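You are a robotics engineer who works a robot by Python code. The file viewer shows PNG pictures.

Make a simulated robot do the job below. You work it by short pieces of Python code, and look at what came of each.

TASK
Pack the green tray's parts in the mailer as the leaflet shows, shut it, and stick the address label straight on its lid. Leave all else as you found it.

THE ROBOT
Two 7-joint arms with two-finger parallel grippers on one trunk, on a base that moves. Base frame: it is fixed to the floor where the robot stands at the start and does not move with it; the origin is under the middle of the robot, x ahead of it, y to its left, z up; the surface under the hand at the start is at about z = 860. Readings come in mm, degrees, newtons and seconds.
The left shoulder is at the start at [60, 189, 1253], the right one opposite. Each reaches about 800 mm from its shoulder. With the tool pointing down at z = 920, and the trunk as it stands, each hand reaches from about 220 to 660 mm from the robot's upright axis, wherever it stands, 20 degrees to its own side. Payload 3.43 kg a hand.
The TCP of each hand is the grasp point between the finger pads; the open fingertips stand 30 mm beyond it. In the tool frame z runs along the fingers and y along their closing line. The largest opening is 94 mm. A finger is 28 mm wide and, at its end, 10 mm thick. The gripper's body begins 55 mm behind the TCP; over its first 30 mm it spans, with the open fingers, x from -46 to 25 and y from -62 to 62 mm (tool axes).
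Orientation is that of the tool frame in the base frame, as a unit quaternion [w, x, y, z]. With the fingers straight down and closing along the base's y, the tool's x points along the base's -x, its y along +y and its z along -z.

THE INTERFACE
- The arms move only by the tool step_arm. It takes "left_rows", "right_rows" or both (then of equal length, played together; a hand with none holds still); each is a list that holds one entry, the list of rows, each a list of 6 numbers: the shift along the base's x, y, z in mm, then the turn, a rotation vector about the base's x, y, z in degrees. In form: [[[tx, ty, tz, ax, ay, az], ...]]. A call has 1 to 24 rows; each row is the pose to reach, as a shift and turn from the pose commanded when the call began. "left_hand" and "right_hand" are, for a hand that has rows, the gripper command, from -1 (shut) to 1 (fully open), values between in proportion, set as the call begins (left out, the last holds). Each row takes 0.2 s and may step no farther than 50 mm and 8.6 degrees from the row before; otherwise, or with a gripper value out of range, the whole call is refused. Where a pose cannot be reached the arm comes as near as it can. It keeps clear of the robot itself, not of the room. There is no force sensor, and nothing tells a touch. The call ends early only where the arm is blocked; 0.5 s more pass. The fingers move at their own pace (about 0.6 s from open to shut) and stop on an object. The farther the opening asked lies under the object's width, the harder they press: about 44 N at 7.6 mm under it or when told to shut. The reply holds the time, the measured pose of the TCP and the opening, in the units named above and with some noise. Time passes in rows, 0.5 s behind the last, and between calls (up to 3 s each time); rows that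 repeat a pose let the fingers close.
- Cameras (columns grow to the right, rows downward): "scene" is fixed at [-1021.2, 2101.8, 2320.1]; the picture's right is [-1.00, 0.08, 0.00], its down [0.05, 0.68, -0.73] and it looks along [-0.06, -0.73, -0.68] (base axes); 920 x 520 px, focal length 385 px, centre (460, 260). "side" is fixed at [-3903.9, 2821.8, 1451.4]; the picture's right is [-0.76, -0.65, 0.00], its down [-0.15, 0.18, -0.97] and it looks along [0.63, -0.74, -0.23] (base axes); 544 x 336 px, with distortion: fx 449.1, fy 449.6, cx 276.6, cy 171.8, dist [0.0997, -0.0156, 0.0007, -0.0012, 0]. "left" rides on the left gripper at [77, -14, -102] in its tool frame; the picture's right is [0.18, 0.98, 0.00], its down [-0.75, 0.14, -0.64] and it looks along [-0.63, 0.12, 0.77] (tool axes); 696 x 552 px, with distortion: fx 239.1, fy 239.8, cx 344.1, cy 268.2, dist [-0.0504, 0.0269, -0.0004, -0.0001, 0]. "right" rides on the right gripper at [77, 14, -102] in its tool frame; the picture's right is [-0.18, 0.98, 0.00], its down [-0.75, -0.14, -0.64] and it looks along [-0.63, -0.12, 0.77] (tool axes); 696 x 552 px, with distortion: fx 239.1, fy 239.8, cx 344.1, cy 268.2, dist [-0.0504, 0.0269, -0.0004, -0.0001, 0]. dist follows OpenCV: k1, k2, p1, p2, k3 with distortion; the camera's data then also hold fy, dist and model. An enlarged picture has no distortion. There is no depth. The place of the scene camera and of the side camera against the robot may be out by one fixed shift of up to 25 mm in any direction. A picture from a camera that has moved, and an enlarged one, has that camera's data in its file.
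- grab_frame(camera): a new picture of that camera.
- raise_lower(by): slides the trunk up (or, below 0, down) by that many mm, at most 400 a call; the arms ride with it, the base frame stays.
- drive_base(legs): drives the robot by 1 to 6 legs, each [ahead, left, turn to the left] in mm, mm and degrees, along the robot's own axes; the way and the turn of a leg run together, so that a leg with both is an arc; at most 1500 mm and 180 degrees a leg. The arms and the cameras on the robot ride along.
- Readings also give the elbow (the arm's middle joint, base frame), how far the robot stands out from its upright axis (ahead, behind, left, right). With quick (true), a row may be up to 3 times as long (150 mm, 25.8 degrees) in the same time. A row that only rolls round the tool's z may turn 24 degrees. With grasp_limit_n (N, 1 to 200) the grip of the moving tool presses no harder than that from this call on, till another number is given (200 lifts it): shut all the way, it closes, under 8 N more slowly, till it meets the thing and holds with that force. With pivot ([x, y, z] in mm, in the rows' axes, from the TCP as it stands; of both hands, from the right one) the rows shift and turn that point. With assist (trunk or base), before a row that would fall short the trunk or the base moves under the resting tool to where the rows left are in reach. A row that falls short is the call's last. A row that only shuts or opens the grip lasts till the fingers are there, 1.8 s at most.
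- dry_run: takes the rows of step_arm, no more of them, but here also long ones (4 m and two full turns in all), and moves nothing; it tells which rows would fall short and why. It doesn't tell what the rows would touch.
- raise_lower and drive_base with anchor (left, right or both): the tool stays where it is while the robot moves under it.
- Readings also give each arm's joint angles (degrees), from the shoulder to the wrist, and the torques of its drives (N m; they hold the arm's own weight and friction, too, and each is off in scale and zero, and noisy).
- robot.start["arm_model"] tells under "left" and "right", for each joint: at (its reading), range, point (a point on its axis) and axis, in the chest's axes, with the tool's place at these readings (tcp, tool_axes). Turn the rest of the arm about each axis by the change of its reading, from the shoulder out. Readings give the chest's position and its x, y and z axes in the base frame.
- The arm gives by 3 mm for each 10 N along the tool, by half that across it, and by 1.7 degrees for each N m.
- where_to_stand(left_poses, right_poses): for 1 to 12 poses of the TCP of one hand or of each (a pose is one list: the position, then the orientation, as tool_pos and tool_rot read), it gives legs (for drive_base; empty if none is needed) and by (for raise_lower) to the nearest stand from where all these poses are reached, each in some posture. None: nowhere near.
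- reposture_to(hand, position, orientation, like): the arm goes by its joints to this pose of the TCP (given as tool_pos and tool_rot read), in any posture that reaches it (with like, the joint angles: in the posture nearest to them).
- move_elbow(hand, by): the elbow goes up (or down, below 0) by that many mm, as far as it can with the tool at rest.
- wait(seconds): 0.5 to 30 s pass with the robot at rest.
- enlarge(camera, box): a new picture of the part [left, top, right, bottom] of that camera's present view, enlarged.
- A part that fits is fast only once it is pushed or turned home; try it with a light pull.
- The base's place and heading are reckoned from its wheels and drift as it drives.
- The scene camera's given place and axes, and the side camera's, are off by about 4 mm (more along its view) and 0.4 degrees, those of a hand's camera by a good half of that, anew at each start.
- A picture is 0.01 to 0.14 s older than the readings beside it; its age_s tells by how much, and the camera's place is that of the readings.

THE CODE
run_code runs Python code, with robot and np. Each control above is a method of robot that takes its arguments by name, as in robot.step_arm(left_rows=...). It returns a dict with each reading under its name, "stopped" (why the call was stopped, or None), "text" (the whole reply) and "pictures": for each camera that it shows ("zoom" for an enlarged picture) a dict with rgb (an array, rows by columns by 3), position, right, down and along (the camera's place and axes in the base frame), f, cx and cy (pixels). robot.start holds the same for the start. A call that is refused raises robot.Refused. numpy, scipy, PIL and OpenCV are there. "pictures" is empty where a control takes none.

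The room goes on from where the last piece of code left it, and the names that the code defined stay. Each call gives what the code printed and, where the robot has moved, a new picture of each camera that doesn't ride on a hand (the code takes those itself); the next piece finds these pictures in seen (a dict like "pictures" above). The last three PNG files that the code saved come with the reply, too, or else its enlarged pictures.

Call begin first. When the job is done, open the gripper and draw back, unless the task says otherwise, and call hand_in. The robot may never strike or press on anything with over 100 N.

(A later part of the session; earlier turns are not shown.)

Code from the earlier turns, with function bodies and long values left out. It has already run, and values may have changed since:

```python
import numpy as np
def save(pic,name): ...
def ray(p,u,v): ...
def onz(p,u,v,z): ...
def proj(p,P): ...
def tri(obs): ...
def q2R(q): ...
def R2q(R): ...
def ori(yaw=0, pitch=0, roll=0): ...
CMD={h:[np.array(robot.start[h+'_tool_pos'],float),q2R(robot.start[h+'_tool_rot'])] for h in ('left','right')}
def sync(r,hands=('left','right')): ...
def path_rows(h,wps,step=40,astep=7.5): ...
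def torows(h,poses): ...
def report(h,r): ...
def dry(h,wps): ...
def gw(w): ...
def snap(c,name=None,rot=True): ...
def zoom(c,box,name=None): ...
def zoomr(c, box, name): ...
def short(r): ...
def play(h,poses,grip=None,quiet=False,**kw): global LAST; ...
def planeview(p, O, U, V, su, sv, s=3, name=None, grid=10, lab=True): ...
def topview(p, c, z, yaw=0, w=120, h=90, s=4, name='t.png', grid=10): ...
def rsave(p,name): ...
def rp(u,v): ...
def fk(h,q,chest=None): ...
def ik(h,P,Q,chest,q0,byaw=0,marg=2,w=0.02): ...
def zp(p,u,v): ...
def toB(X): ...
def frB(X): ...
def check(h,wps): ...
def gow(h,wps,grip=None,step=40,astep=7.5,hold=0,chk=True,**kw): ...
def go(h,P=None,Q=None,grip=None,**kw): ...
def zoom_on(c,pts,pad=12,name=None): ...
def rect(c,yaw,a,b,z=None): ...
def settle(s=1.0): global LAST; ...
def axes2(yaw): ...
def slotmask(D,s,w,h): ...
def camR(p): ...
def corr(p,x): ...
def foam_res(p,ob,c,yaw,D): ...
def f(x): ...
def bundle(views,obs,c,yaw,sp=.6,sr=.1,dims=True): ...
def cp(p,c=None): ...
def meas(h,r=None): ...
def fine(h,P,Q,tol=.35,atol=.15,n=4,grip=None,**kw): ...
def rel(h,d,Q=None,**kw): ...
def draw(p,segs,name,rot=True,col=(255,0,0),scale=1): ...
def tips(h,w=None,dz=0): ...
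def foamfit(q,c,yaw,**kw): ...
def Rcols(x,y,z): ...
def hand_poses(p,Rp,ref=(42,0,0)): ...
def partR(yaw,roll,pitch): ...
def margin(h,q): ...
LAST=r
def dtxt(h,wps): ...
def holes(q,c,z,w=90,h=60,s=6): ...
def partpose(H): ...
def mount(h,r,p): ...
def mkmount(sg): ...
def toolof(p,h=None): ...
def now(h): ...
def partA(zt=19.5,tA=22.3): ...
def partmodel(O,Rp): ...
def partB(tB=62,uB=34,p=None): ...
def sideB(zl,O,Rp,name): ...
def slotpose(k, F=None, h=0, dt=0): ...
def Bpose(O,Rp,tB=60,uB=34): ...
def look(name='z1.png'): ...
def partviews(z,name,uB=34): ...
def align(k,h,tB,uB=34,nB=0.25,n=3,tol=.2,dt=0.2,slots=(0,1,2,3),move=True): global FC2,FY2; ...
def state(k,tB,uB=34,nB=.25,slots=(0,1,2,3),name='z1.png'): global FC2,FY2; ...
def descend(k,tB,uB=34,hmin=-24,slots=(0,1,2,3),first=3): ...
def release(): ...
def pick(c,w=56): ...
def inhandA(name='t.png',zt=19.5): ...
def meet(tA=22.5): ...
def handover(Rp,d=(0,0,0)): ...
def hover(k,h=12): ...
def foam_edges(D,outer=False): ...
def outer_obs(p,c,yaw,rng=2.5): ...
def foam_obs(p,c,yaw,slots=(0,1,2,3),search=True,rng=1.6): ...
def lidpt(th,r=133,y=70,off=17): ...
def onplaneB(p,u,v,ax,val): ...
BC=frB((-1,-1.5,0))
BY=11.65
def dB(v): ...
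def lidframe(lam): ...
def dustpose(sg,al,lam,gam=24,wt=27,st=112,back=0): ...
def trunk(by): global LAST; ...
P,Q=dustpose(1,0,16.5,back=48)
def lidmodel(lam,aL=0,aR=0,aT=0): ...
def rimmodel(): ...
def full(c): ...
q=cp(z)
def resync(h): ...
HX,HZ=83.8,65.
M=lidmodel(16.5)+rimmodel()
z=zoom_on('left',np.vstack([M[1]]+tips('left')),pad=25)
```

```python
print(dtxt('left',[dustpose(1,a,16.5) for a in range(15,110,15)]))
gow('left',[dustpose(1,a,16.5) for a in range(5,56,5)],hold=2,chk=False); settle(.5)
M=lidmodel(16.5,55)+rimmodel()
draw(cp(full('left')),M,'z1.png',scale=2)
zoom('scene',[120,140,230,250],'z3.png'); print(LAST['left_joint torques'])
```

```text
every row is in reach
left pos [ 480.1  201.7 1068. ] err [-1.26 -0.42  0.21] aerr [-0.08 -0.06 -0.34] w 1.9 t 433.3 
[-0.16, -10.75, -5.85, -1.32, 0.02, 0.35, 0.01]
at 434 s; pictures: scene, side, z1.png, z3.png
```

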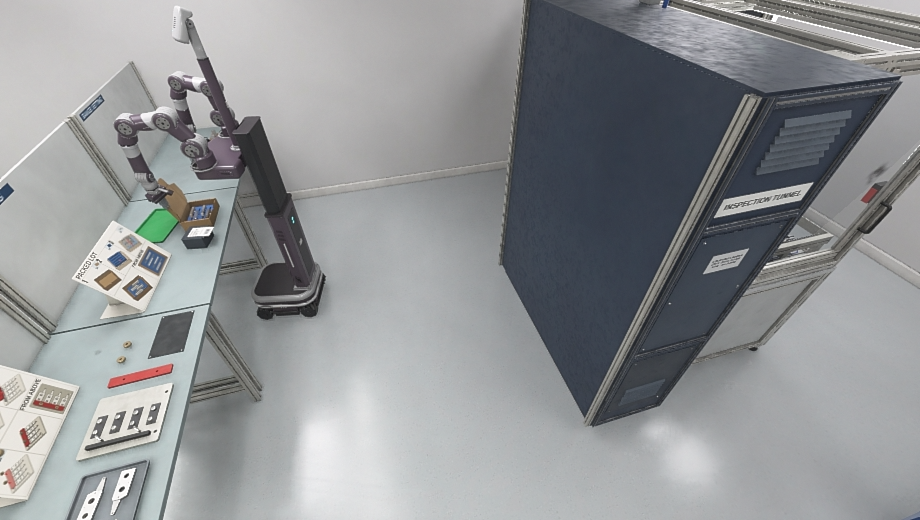

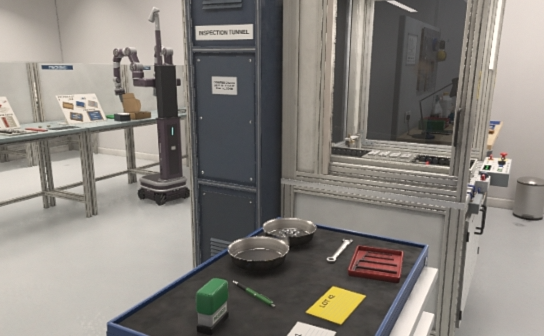

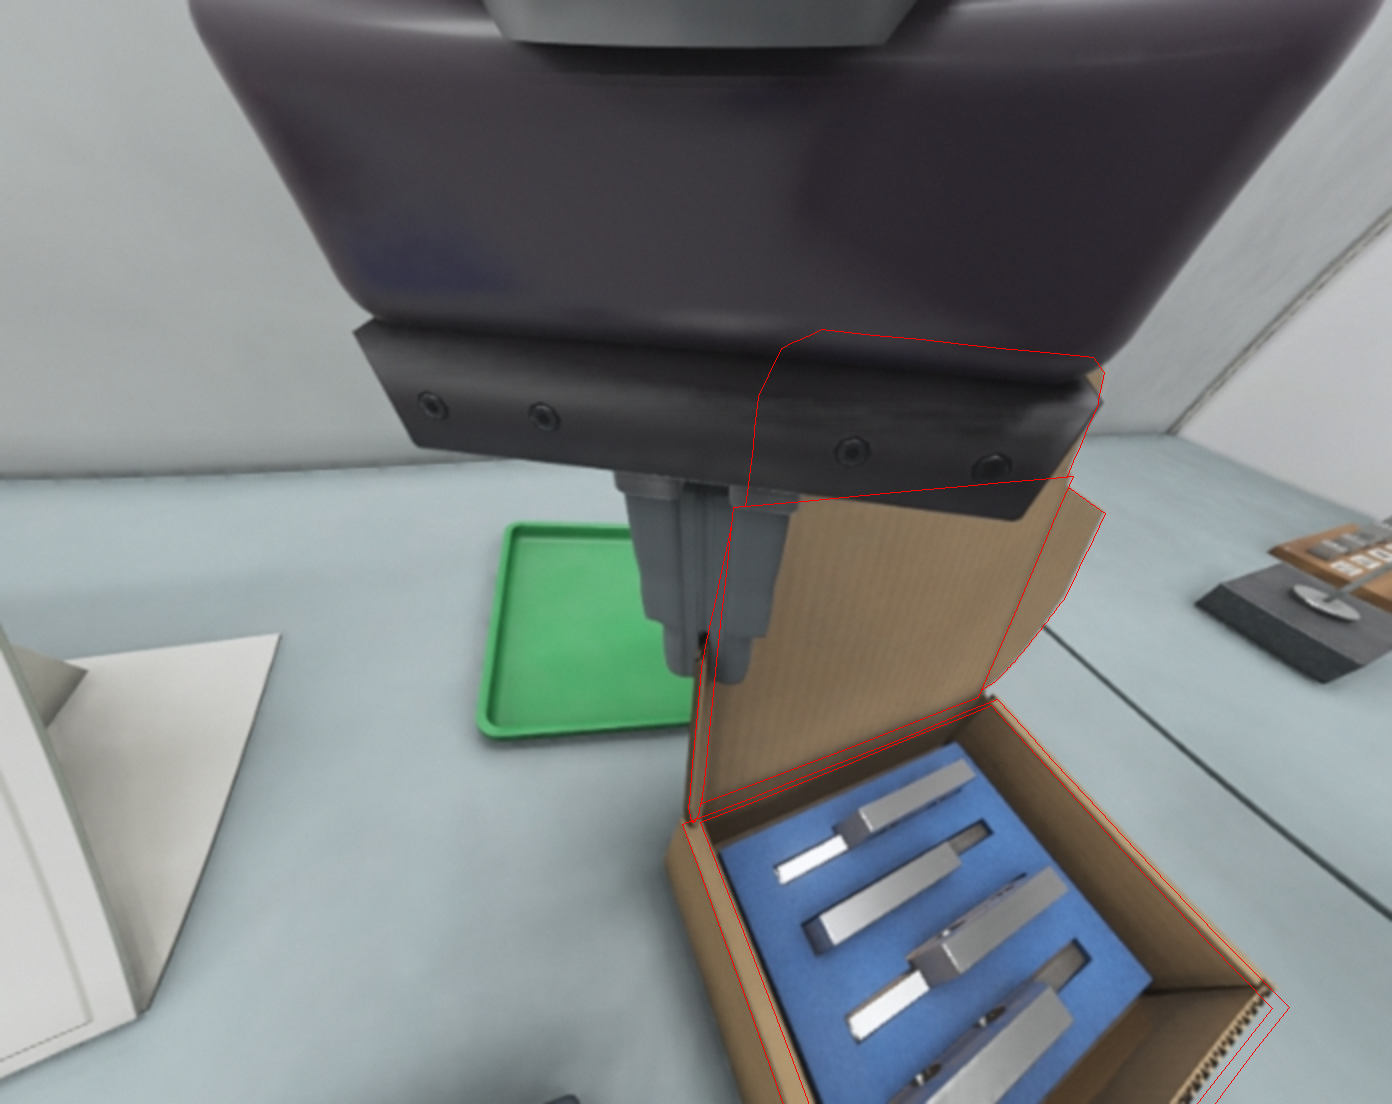

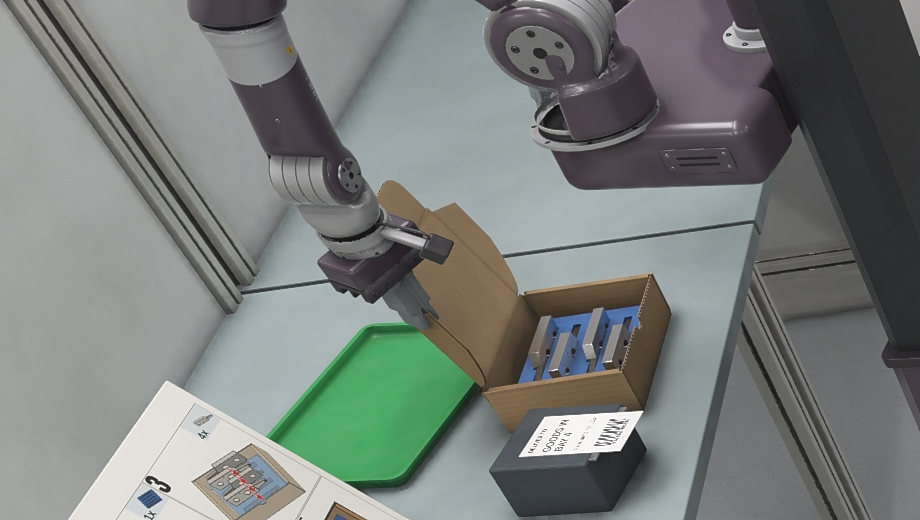

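```python
gow('left',[dustpose(1,a,16.5) for a in list(range(60,101,5))+[104]],hold=4,chk=False)
zoom('scene',[120,140,230,250],'z3.png')
gow('left',[dustpose(1,a,16.5) for a in (99,94,89,84)],hold=2,chk=False)
rel('left',[0,0,0],grip=gw(30),hold=4)
go('left',*dustpose(1,84,16.5,back=40),step=12,hold=2); settle(1)
M=lidmodel(16.5,84)+rimmodel()
z=zoom_on('left',np.vstack([M[1]]+tips('left')),pad=35); draw(cp(z),M,'z1.png',scale=2)
```

```text
left pos [ 479.3  168.6 1068.8] err [-2.95 -1.06 -0.67] aerr [-0.1   0.26 -0.25] w 1.9 t 436.9 
left pos [ 478.5  182.  1068.9] err [-0.12 -0.78 -0.84] aerr [-0.17  0.42 -0.62] w 1.9 t 438.2 
left pos [ 478.6  181.7 1069.1] err [-0.02 -1.08 -0.64] aerr [ 0.28  0.45 -0.48] w 29.9 t 439.6 
left pos [ 470.9  181.3 1109.3] err [-2.35 -2.11 -0.07] aerr [ 0.28  0.45 -0.48] w 29.9 t 440.9
at 442 s; pictures: scene, side, z3.png, z1.png
```

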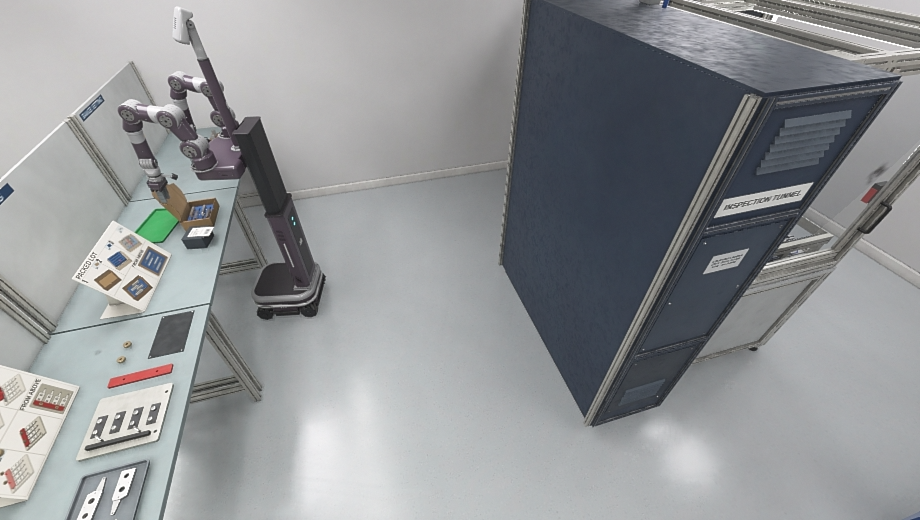

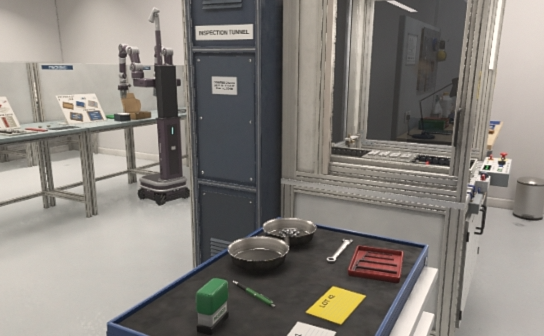

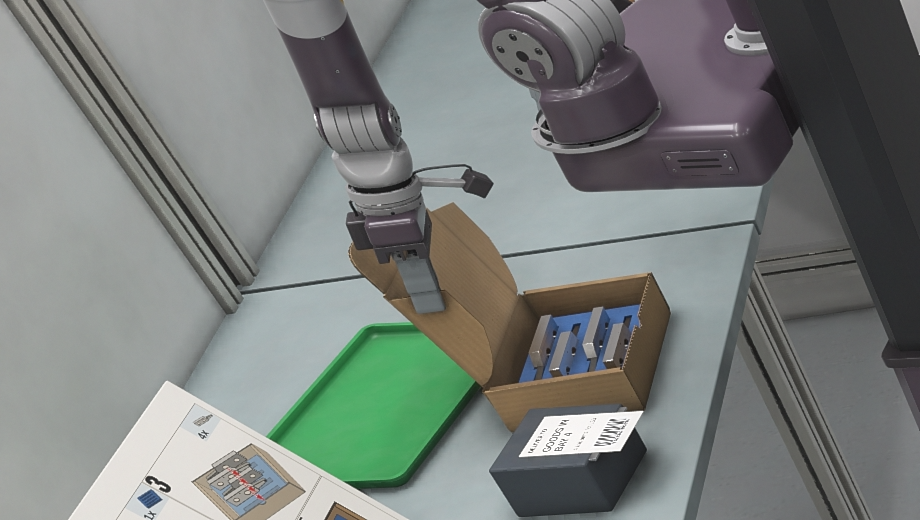

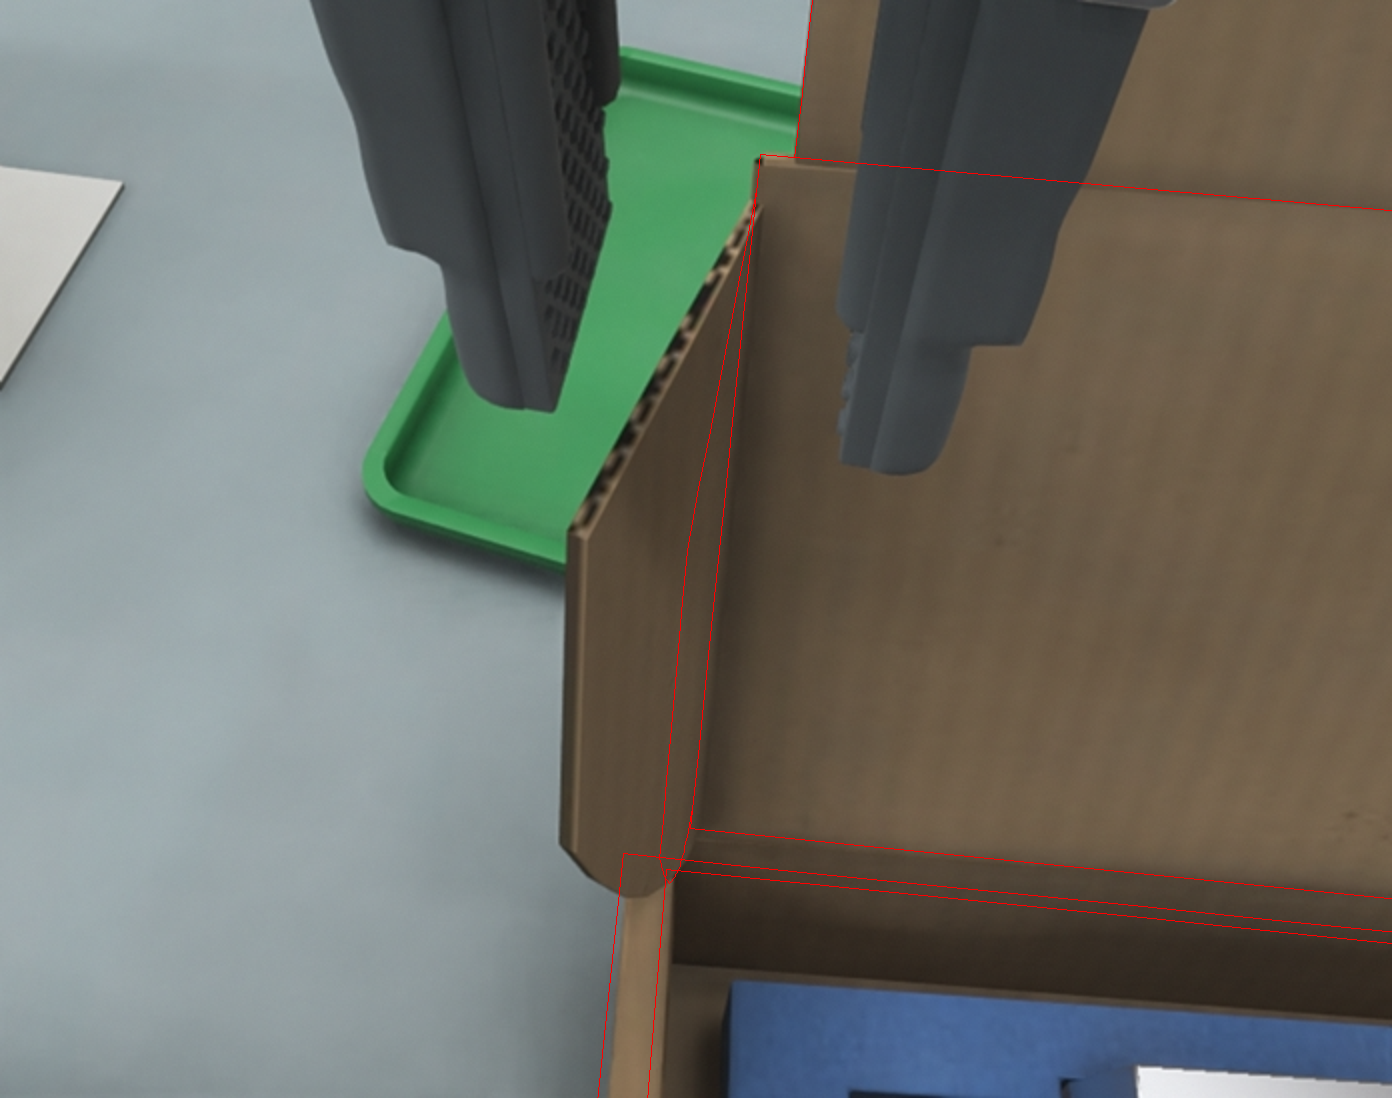

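```python
def flapangle(q,u,v,sg,lam,w_=53,s_=124):
    H,s,w,y=lidframe(lam); o,d=ray(*zp(q,u,v)); best=None
    for al in np.arange(20,140,.5):
        a=np.radians(al); X=H+sg*102*y+(sg*y*np.cos(a)+w*np.sin(a))*w_+s*s_
        e=np.linalg.norm(np.cross(X-o,d))
        if best is None or e<best[1]: best=(al,round(e,1))
    return best
print(flapangle(cp(z),578/2,534/2,1,16.5),flapangle(cp(z),567/2,845/2,1,16.5,53,67))
```

```text
(np.float64(70.0), np.float64(1.6)) (np.float64(70.0), np.float64(2.0))
at 442 s; pictures: none, as the robot has not moved
```

```python
kw=dict(gam=29,wt=28,st=113)
print(dtxt('left',[dustpose(1,70,16.5,back=40,**kw)]+[dustpose(1,a,16.5,**kw) for a in range(70,125,10)]))
resync('left')
gow('left',[dustpose(1,70,16.5,back=40,**kw),dustpose(1,70,16.5,**kw)],step=12,hold=2)
rel('left',[0,0,0],grip=-1,hold=4)
gow('left',[dustpose(1,a,16.5,**kw) for a in range(75,121,5)],hold=5,chk=False)
zoom('scene',[120,140,230,250],'z3.png')
gow('left',[dustpose(1,a,16.5,**kw) for a in range(115,84,-6)],hold=2,chk=False)
rel('left',[0,0,0],grip=gw(30),hold=4)
go('left',*dustpose(1,85,16.5,back=40,**kw),step=12,hold=2); settle(2)
M=lidmodel(16.5,85)+rimmodel()
z=zoom_on('left',np.vstack([M[1]]+tips('left')),pad=35); draw(cp(z),M,'z1.png',scale=2)
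```

```text
every row is in reach
left pos [ 474.3  192.8 1070.4] err [-1.23 -0.01  0.54] aerr [ 0.01  0.28 -0.02] w 29.9 t 443.6 
left pos [ 474.1  192.7 1070.9] err [-1.43 -0.11  1.04] aerr [-0.42  0.06 -0.4 ] w 1.9 t 445.8 
left pos [ 485.4  158.2 1069.3] err [-0.31 -0.14  0.33] aerr [-0.28 -0.06  0.21] w 1.9 t 448.9 
left pos [ 475.8  181.5 1069.5] err [ 0.34 -0.23 -1.04] aerr [-0.39 -0.03  0.1 ] w 1.9 t 450.8 
left pos [ 474.8  180.1 1069.4] err [-0.66 -1.63 -1.14] aerr [-0.39  0.08  0.1 ] w 30.1 t 452.2 
left pos [ 465.9  182.3 1108.2] err [-0.81  0.65 -1.37] aerr [-0.39  0.08  0.1 ] w 30.1 t 453.5
at 456 s; pictures: scene, side, z3.png, z1.png
```

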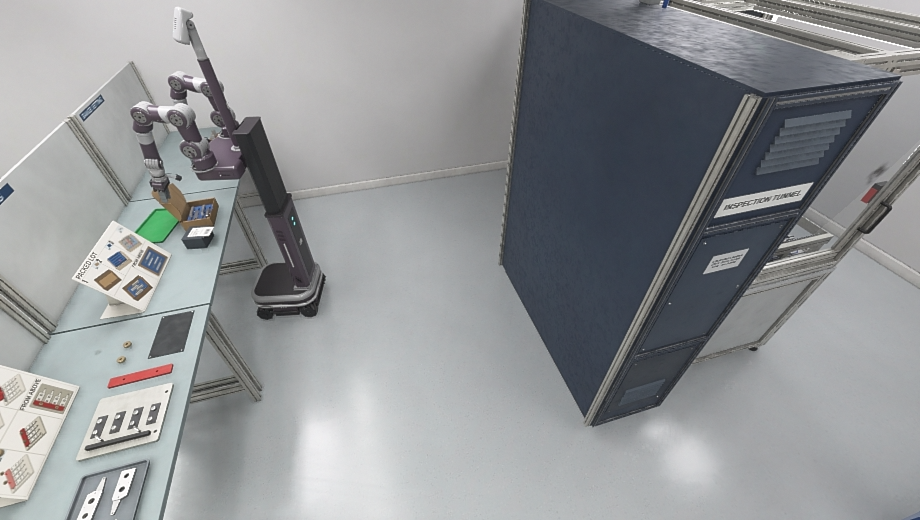

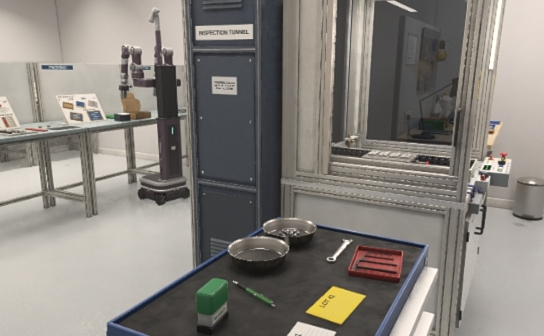

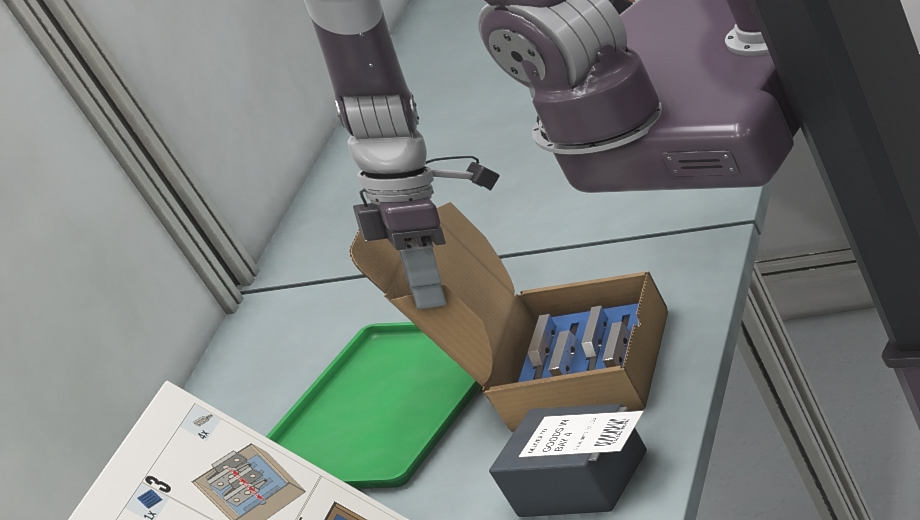

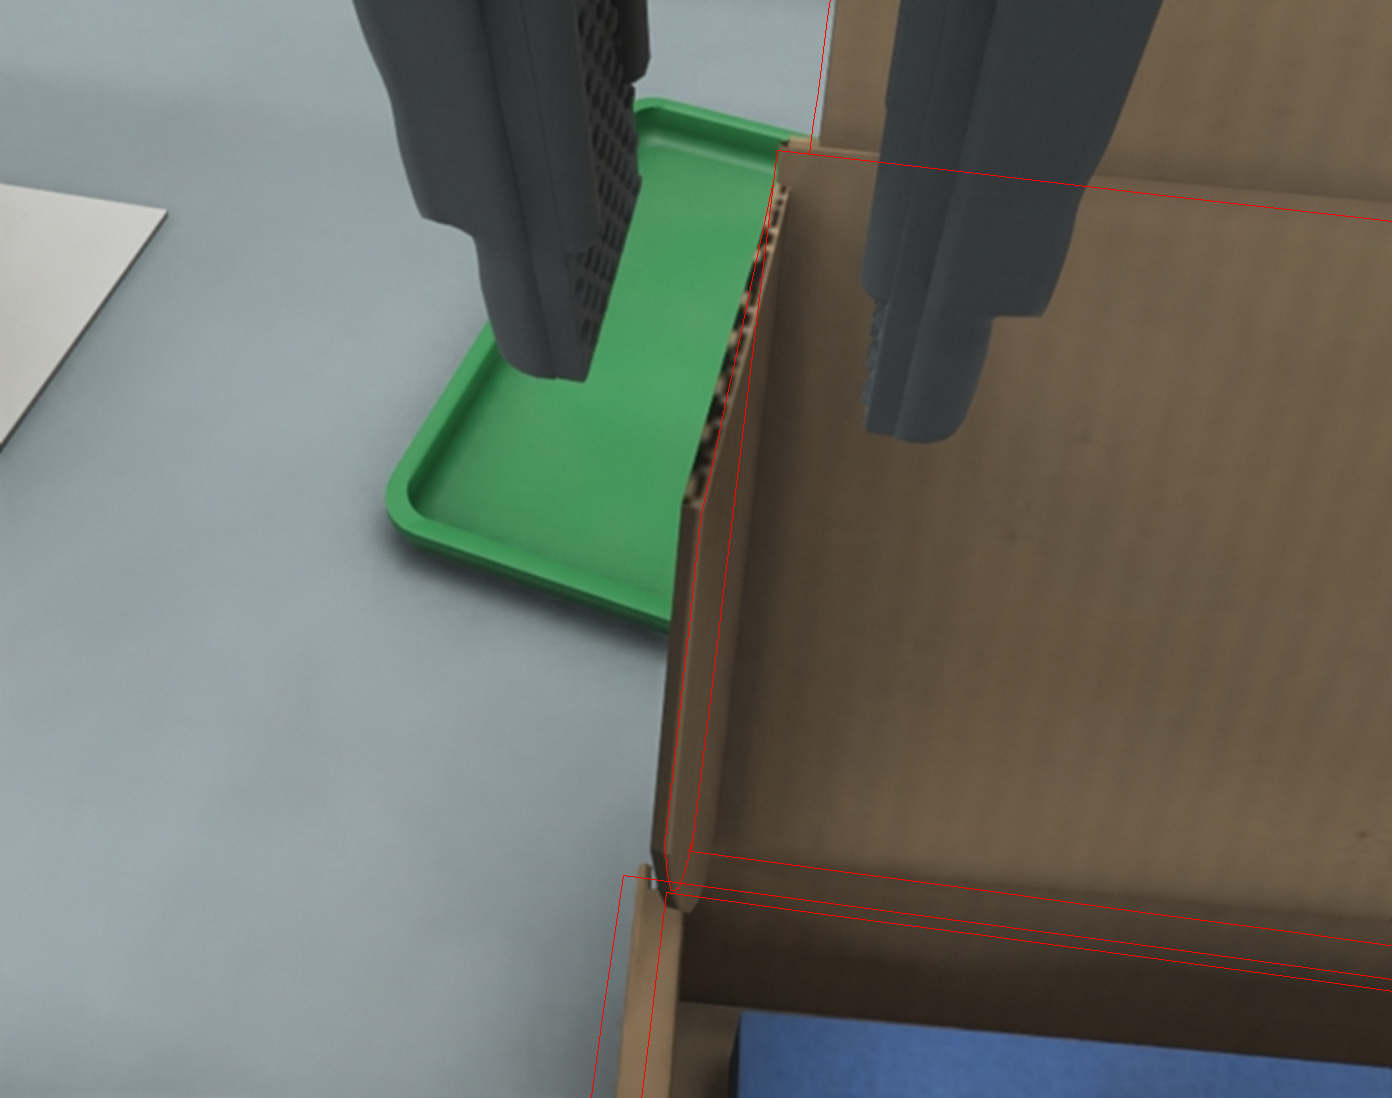

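```python
z2=zoom_on('left',rect(BC+[0,0,65],BY,130,100)); topview(cp(z2),BC,925,BY,w=130,h=105,s=4,name='t.png')
print(flapangle(cp(z),691/2,505/2,1,16.5),flapangle(cp(z),660/2,850/2,1,16.5,53,67))
```

```text
(np.float64(83.5), np.float64(0.6)) (np.float64(84.5), np.float64(0.6))
at 456 s; pictures: t.png
```

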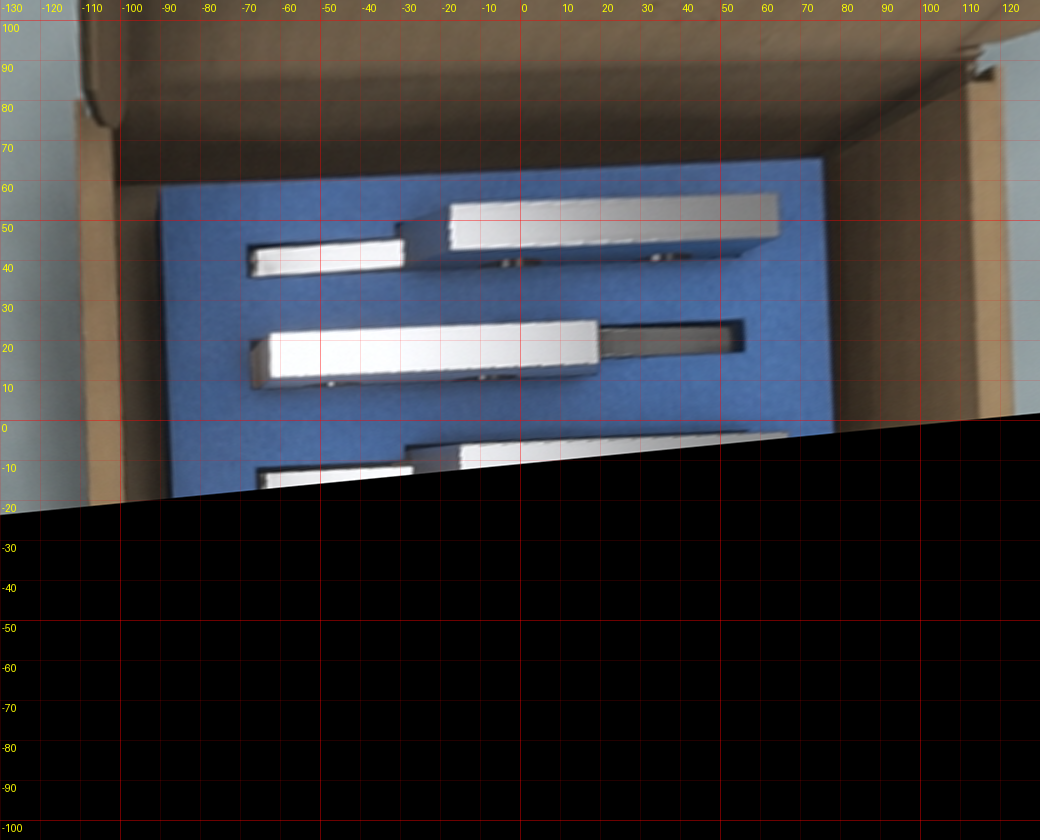

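```python
BC=frB((5.0,-7.3,0)); BY+=2.15
print(flapangle(cp(z),691/2,505/2,1,16.5),flapangle(cp(z),660/2,850/2,1,16.5,53,67))
M=lidmodel(16.5,82)+rimmodel(); draw(cp(z),M,'z1.png',scale=2); draw(cp(z2),M,'z2.png',scale=2)
```

```text
(np.float64(78.5), np.float64(0.4)) (np.float64(79.0), np.float64(1.9))
at 456 s; pictures: z1.png, z2.png
```

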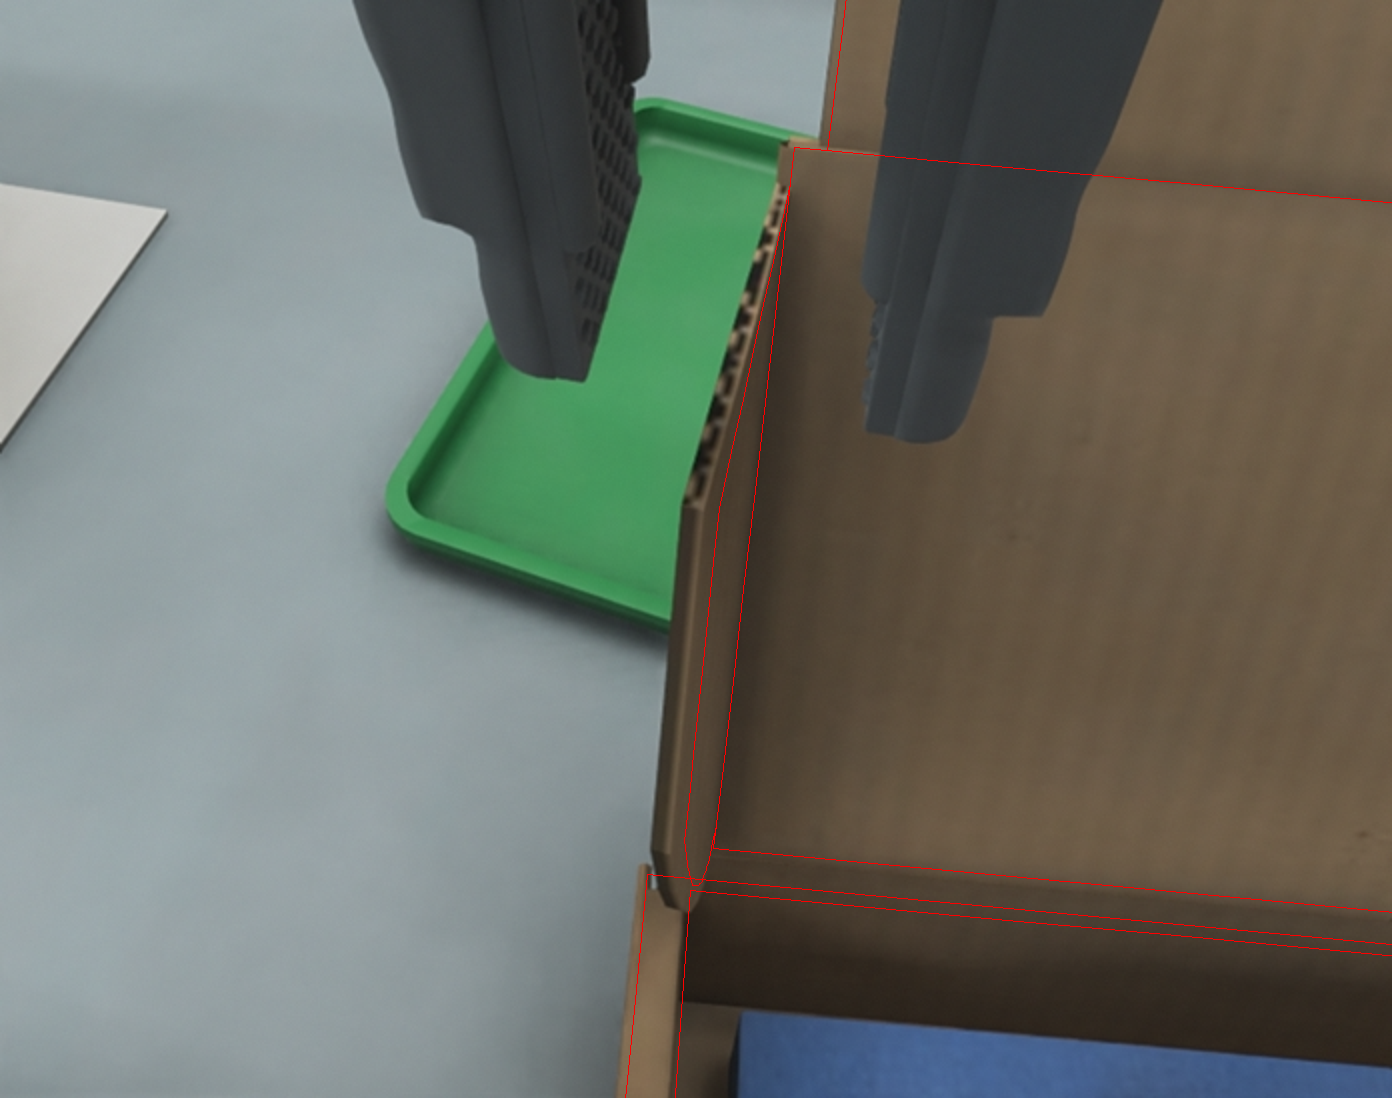

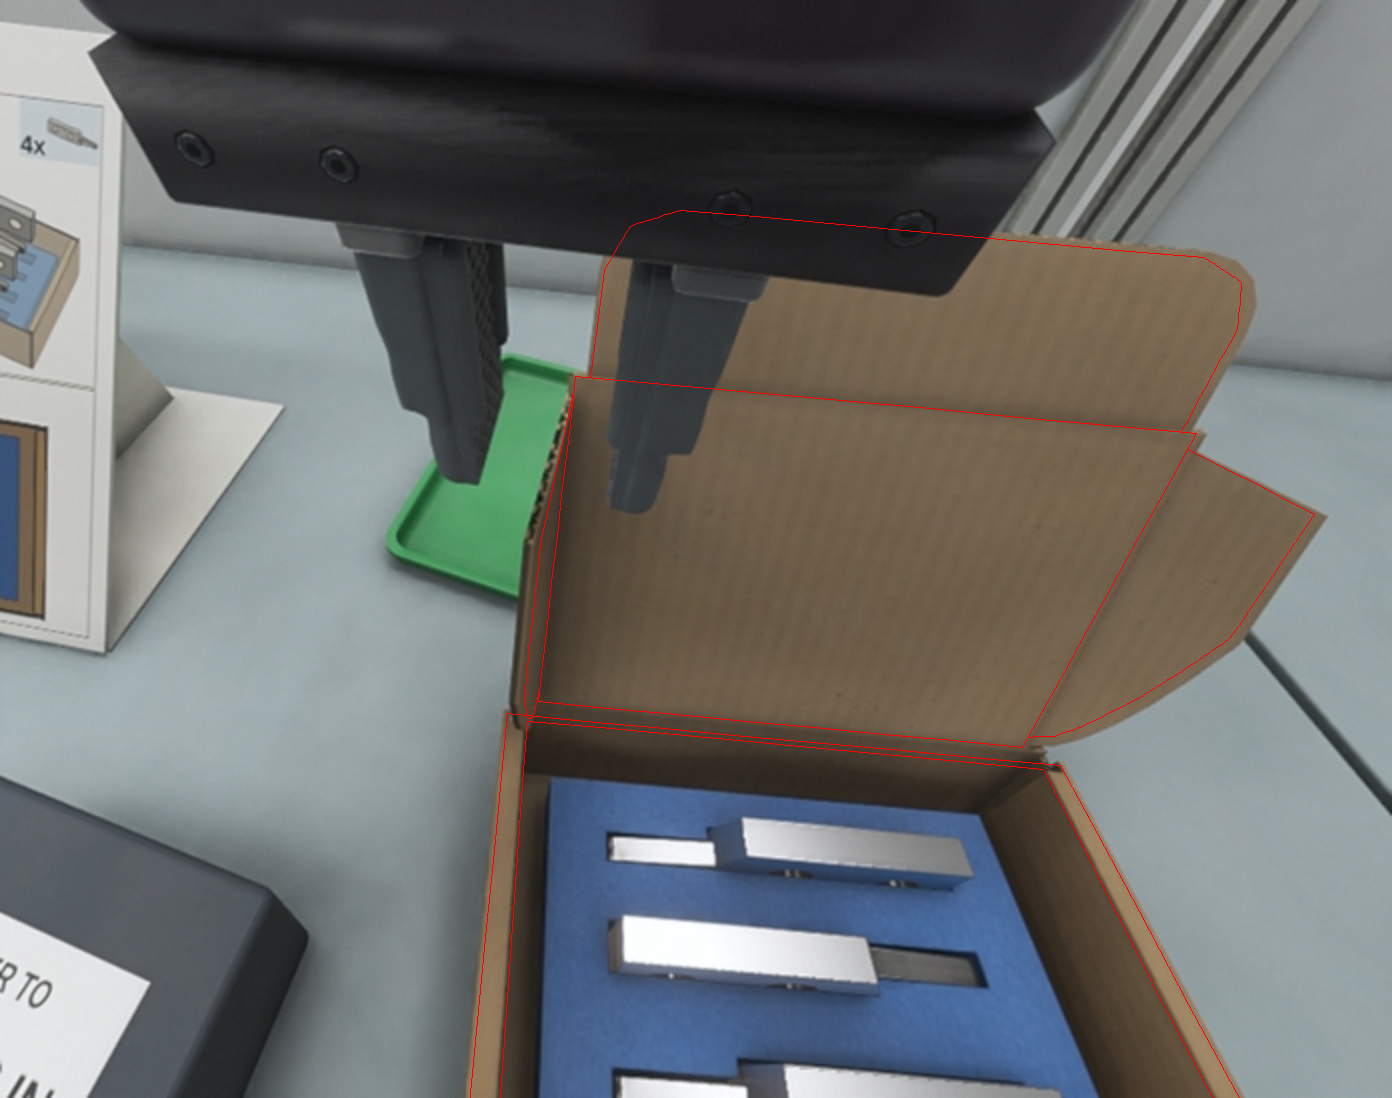

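```python
BC=frB((-1.0,0.8,0))
kw=dict(gam=31,wt=30.5,st=112)
print(dtxt('left',[dustpose(1,80,16,back=40,**kw)]+[dustpose(1,a,16,**kw) for a in range(80,131,10)]))
resync('left')
gow('left',[dustpose(1,80,16,back=40,**kw),dustpose(1,80,16,**kw)],step=12,hold=2)
rel('left',[0,0,0],grip=-1,hold=4)
gow('left',[dustpose(1,a,16,**kw) for a in list(range(85,126,5))+[129]],hold=5,chk=False)
zoom('scene',[120,140,230,250],'z3.png')
gow('left',[dustpose(1,a,16,**kw) for a in range(124,87,-6)],hold=2,chk=False)
rel('left',[0,0,0],grip=gw(30),hold=4)
go('left',*dustpose(1,88,16,back=42,**kw),step=12,hold=2); settle(2)
M=lidmodel(16,88)+rimmodel()
z=zoom_on('left',np.vstack([M[1]]+tips('left')),pad=35); draw(cp(z),M,'z1.png',scale=2)
z2=zoom_on('left',rect(BC+[0,0,65],BY,130,100)); topview(cp(z2),BC,925,BY,w=130,h=105,s=4,name='t.png')
```

```text
every row is in reach
left pos [ 468.9  183.  1068.6] err [-1.88  1.63 -1.25] aerr [ 0.22  0.5  -0.13] w 30.1 t 457.3 
left pos [ 469.2  183.2 1068.8] err [-1.58  1.83 -1.05] aerr [-0.24  0.48 -0.19] w 2.1 t 459.5 
left pos [ 488.6  149.2 1064.5] err [ 0.11  1.48 -2.72] aerr [-0.45  0.5  -0.25] w 2.1 t 462.6 
left pos [ 471.3  175.7 1067.4] err [-0.37  0.68 -2.64] aerr [-0.13  0.39 -0.04] w 2.1 t 464.6 
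left pos [ 471.3  175.4 1067.1] err [-0.37  0.38 -2.94] aerr [ 0.22  0.54 -0.11] w 30.0 t 465.9 
left pos [ 460.   174.7 1107. ] err [-0.95  1.53 -3.6 ] aerr [ 0.23  0.43 -0.11] w 30.0 t 467.4
at 469 s; pictures: scene, side, z3.png, z1.png, t.png
```

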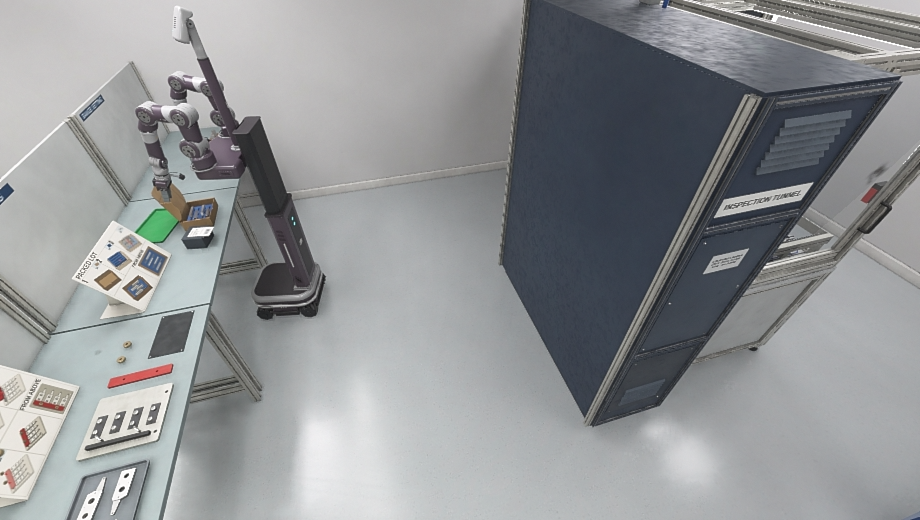

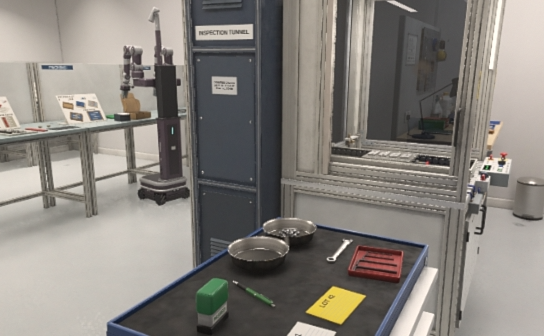

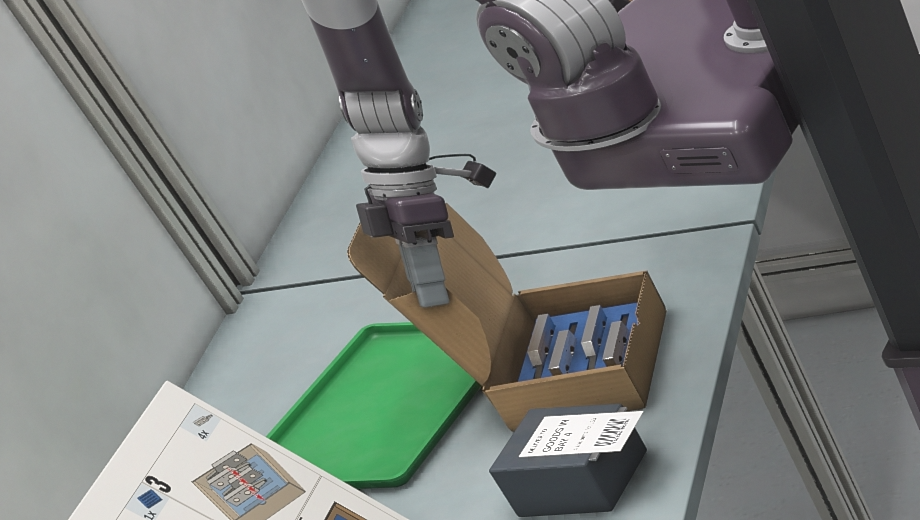

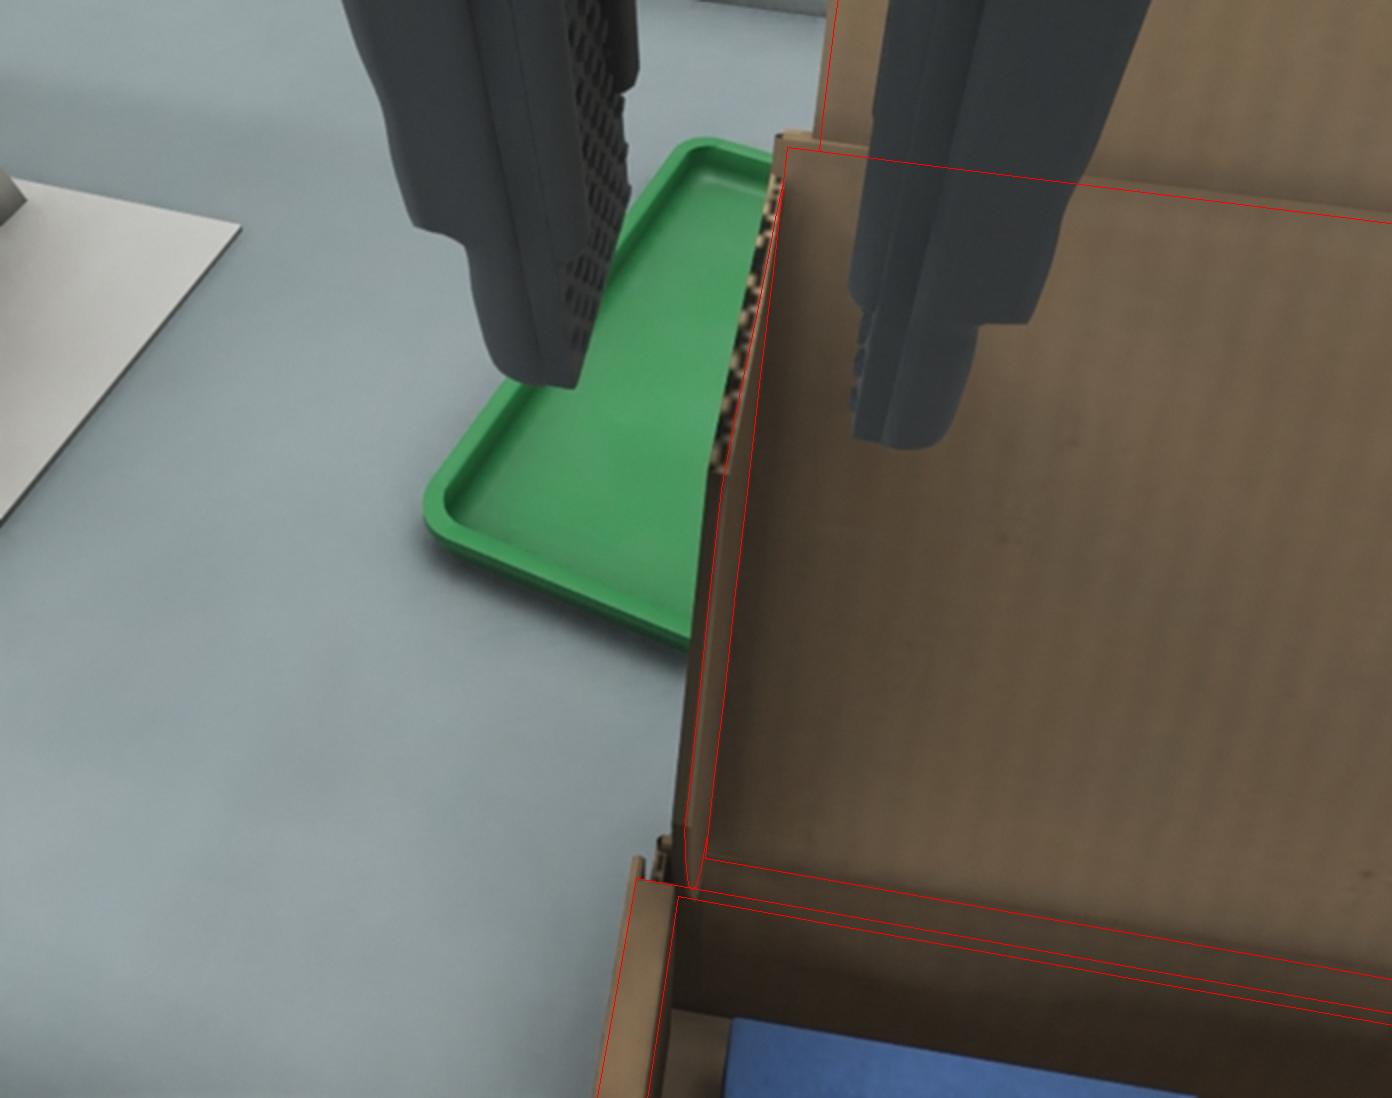

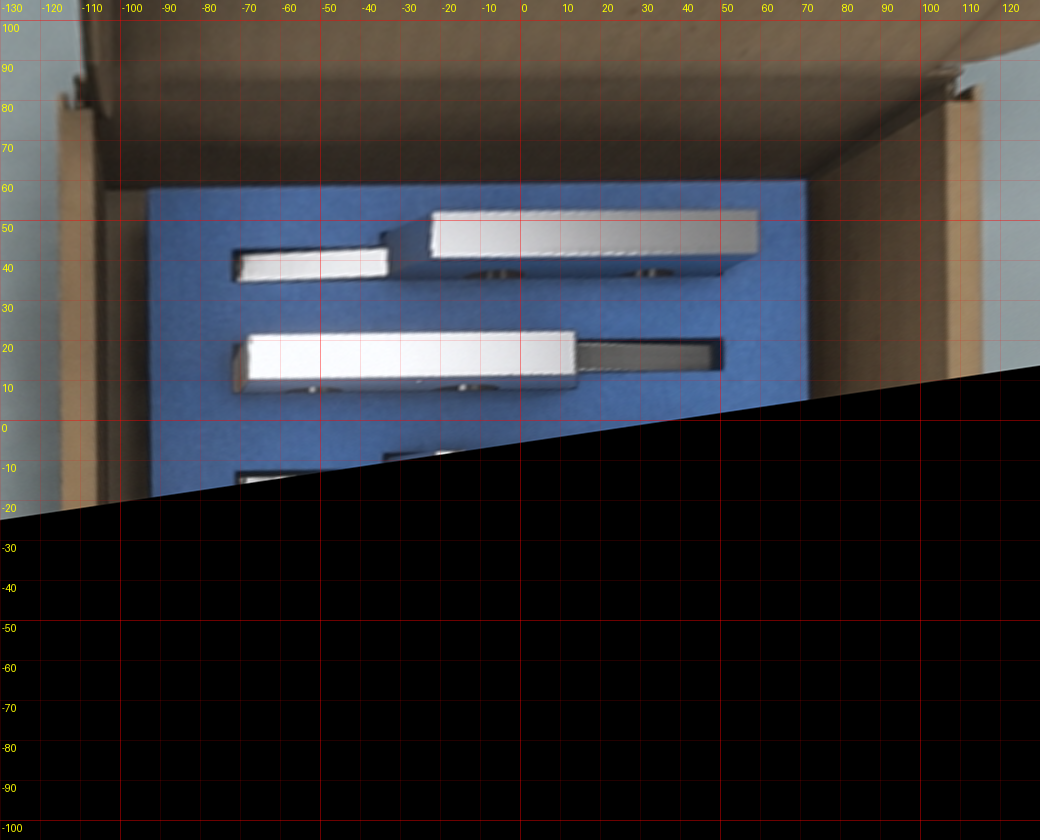

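```python
BC=frB((1.8,-0.4,0)); BY+=0.4
gow('left',[(frB((20,190,270)),ori(30,10)),((400,330,1100),ori(10,0))])
for g in (31,24,16):
    k2=dict(gam=g,wt=30.5,st=112); P,Q=dustpose(-1,0,16,back=42,**k2)
    print(g,dtxt('right',[(frB((60,-230,260)),ori(BY+80,0)),(P,Q)]+[dustpose(-1,a,16,**k2) for a in list(range(0,121,15))+[129]]))
```

```text
left pos [ 398.3  331.9 1099.3] err [-1.7  1.9 -0.7] aerr [-0.03  0.34 -0.13] w 30.0 t 471.1 
31 right hand would fall short: row 1 (row 1: joint 5 at its end (1 is at the shoulder); short by 28.0 mm and 8.0 degrees; another posture of the arm reaches the last pose; with assist the robot looks for a place from which the rows 
24 right hand would fall short: row 1, 2 (row 1: joint 5 at its end (1 is at the shoulder); short by 28.0 mm and 8.0 degrees; another posture of the arm reaches the last pose; with assist the robot looks for a place from which the ro
16 right hand would fall short: row 1, 2, 9, 10, 11, 12 (row 1: joint 5 at its end (1 is at the shoulder); short by 28.0 mm and 8.0 degrees; another posture of the arm reaches the last pose; with assist the robot looks for a place fr
at 471 s; pictures: scene, side
```

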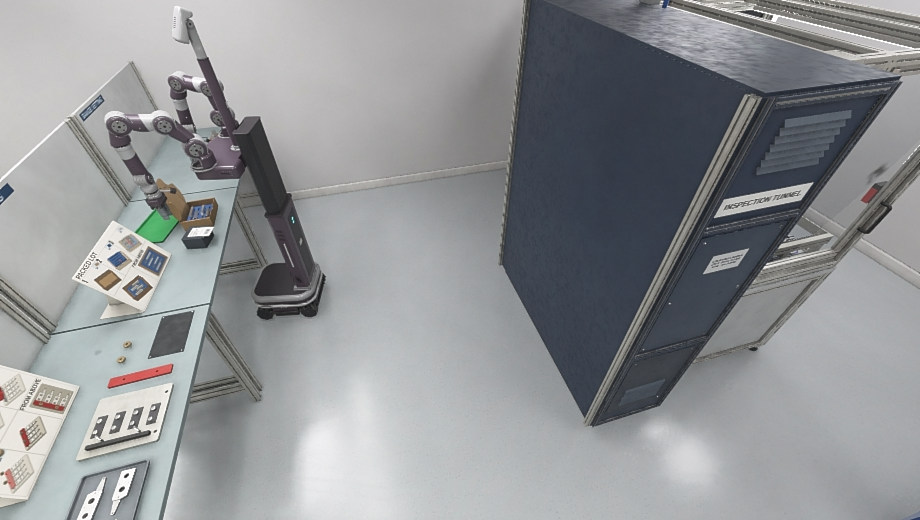

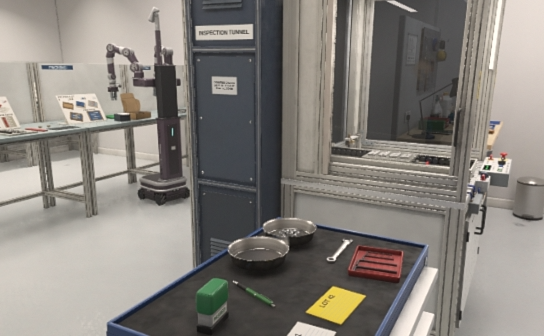

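```python
print(LAST['right_joint angles'],CMD['right'][0],LAST['chest position'])
def dfull(h,wps):
    ps=path_rows(h,wps,step=400,astep=80); return robot.dry_run(**{h+'_rows':[torows(h,ps)]})['text']
k2=dict(gam=31,wt=30.5,st=112); P,Q=dustpose(-1,0,16,back=42,**k2); print(P)
for via in ([],[(frB((40,-230,240)),ori(BY+70,20))]):
    print(dfull('right',via+[(P,Q)]+[dustpose(-1,a,16,**k2) for a in list(range(0,121,15))+[129]]))
np.set_printoptions(precision=0)
for g in (31,24):
  q=np.array([-6,64,6,80,28,50,-114.]); k2=dict(gam=g,wt=30.5,st=112)
  for al,bk in [(0,42),(0,0),(30,0),(60,0),(75,0),(90,0),(105,0),(129,0),(88,42)]:
    P,Q=dustpose(-1,al,16,back=bk,**k2); q,e=ik('right',P,Q,LAST['chest position'],q,marg=0.5); print(g,al,bk,P,q,round(e,1))
np.set_printoptions(precision=2)
```

```text
[3.5, -2.4, 69.7, 103.8, -115.6, -9.8, 51.1] [ 423.95 -173.66 1119.7 ] [116.1, -0.0, 1396.4]
[ 592.11  -76.16 1091.99]
every row is in reach
every row is in reach
31 0 42 [ 592.  -76. 1092.] [  -3.   75.  -12.   87.   34.   54. -122.] 10.4
31 0 0 [ 577.  -58. 1057.] [  -5.   81.  -12.   83.   35.   54. -122.] 0.9
31 30 0 [ 554.  -57. 1064.] [  -6.   68.   -6.  105.   59.   31. -120.] 0.0
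31 60 0 [ 534.  -45. 1068.] [ -14.   49.   19.  105.  108.   16. -136.] 0.0
31 75 0 [ 527.  -35. 1070.] [ -20.   35.   42.   94.  133.    8. -140.] 0.0
31 90 0 [ 523.  -24. 1070.] [ -27.   21.   67.   74.  134.   -5. -122.] 0.0
31 105 0 [ 522.  -12. 1070.] [ -33.   21.   72.   64.  135.  -17. -104.] 0.0
31 129 0 [ 526.    7. 1067.] [-40.  31.  66.  54. 142. -35. -86.] 0.0
31 88 42 [ 513.  -29. 1111.] [ -27.   19.   55.   90.  122.   -3. -111.] 0.0
24 0 42 [ 591.  -68. 1096.] [  -6.   74.  -12.   85.   27.   54. -114.] 2.9
24 0 0 [ 577.  -54. 1059.] [  -8.   78.  -11.   84.   29.   51. -115.] 0.0
24 30 0 [ 556.  -54. 1065.] [ -10.   67.   -6.  102.   44.   30. -103.] 0.0
24 60 0 [ 537.  -42. 1069.] [-16.  59.   1. 111.  70.  12. -96.] 0.0
24 75 0 [ 531.  -33. 1070.] [-21.  55.   6. 110.  83.   5. -90.] 0.0
24 90 0 [ 527.  -23. 1071.] [-26.  60.  -5. 116.  99.  -2. -87.] 0.1
24 105 0 [ 525.  -12. 1070.] [-31.  63.  -8. 115. 122.  -9. -92.] 0.0
24 129 0 [ 529.    5. 1068.] [-36.  67. -10. 106. 142. -25. -85.] 0.0
24 88 42 [ 521.  -26. 1112.] [ -26.   56.  -11.  124.  163.   -3. -154.] 0.4
at 471 s; pictures: scene, side
```

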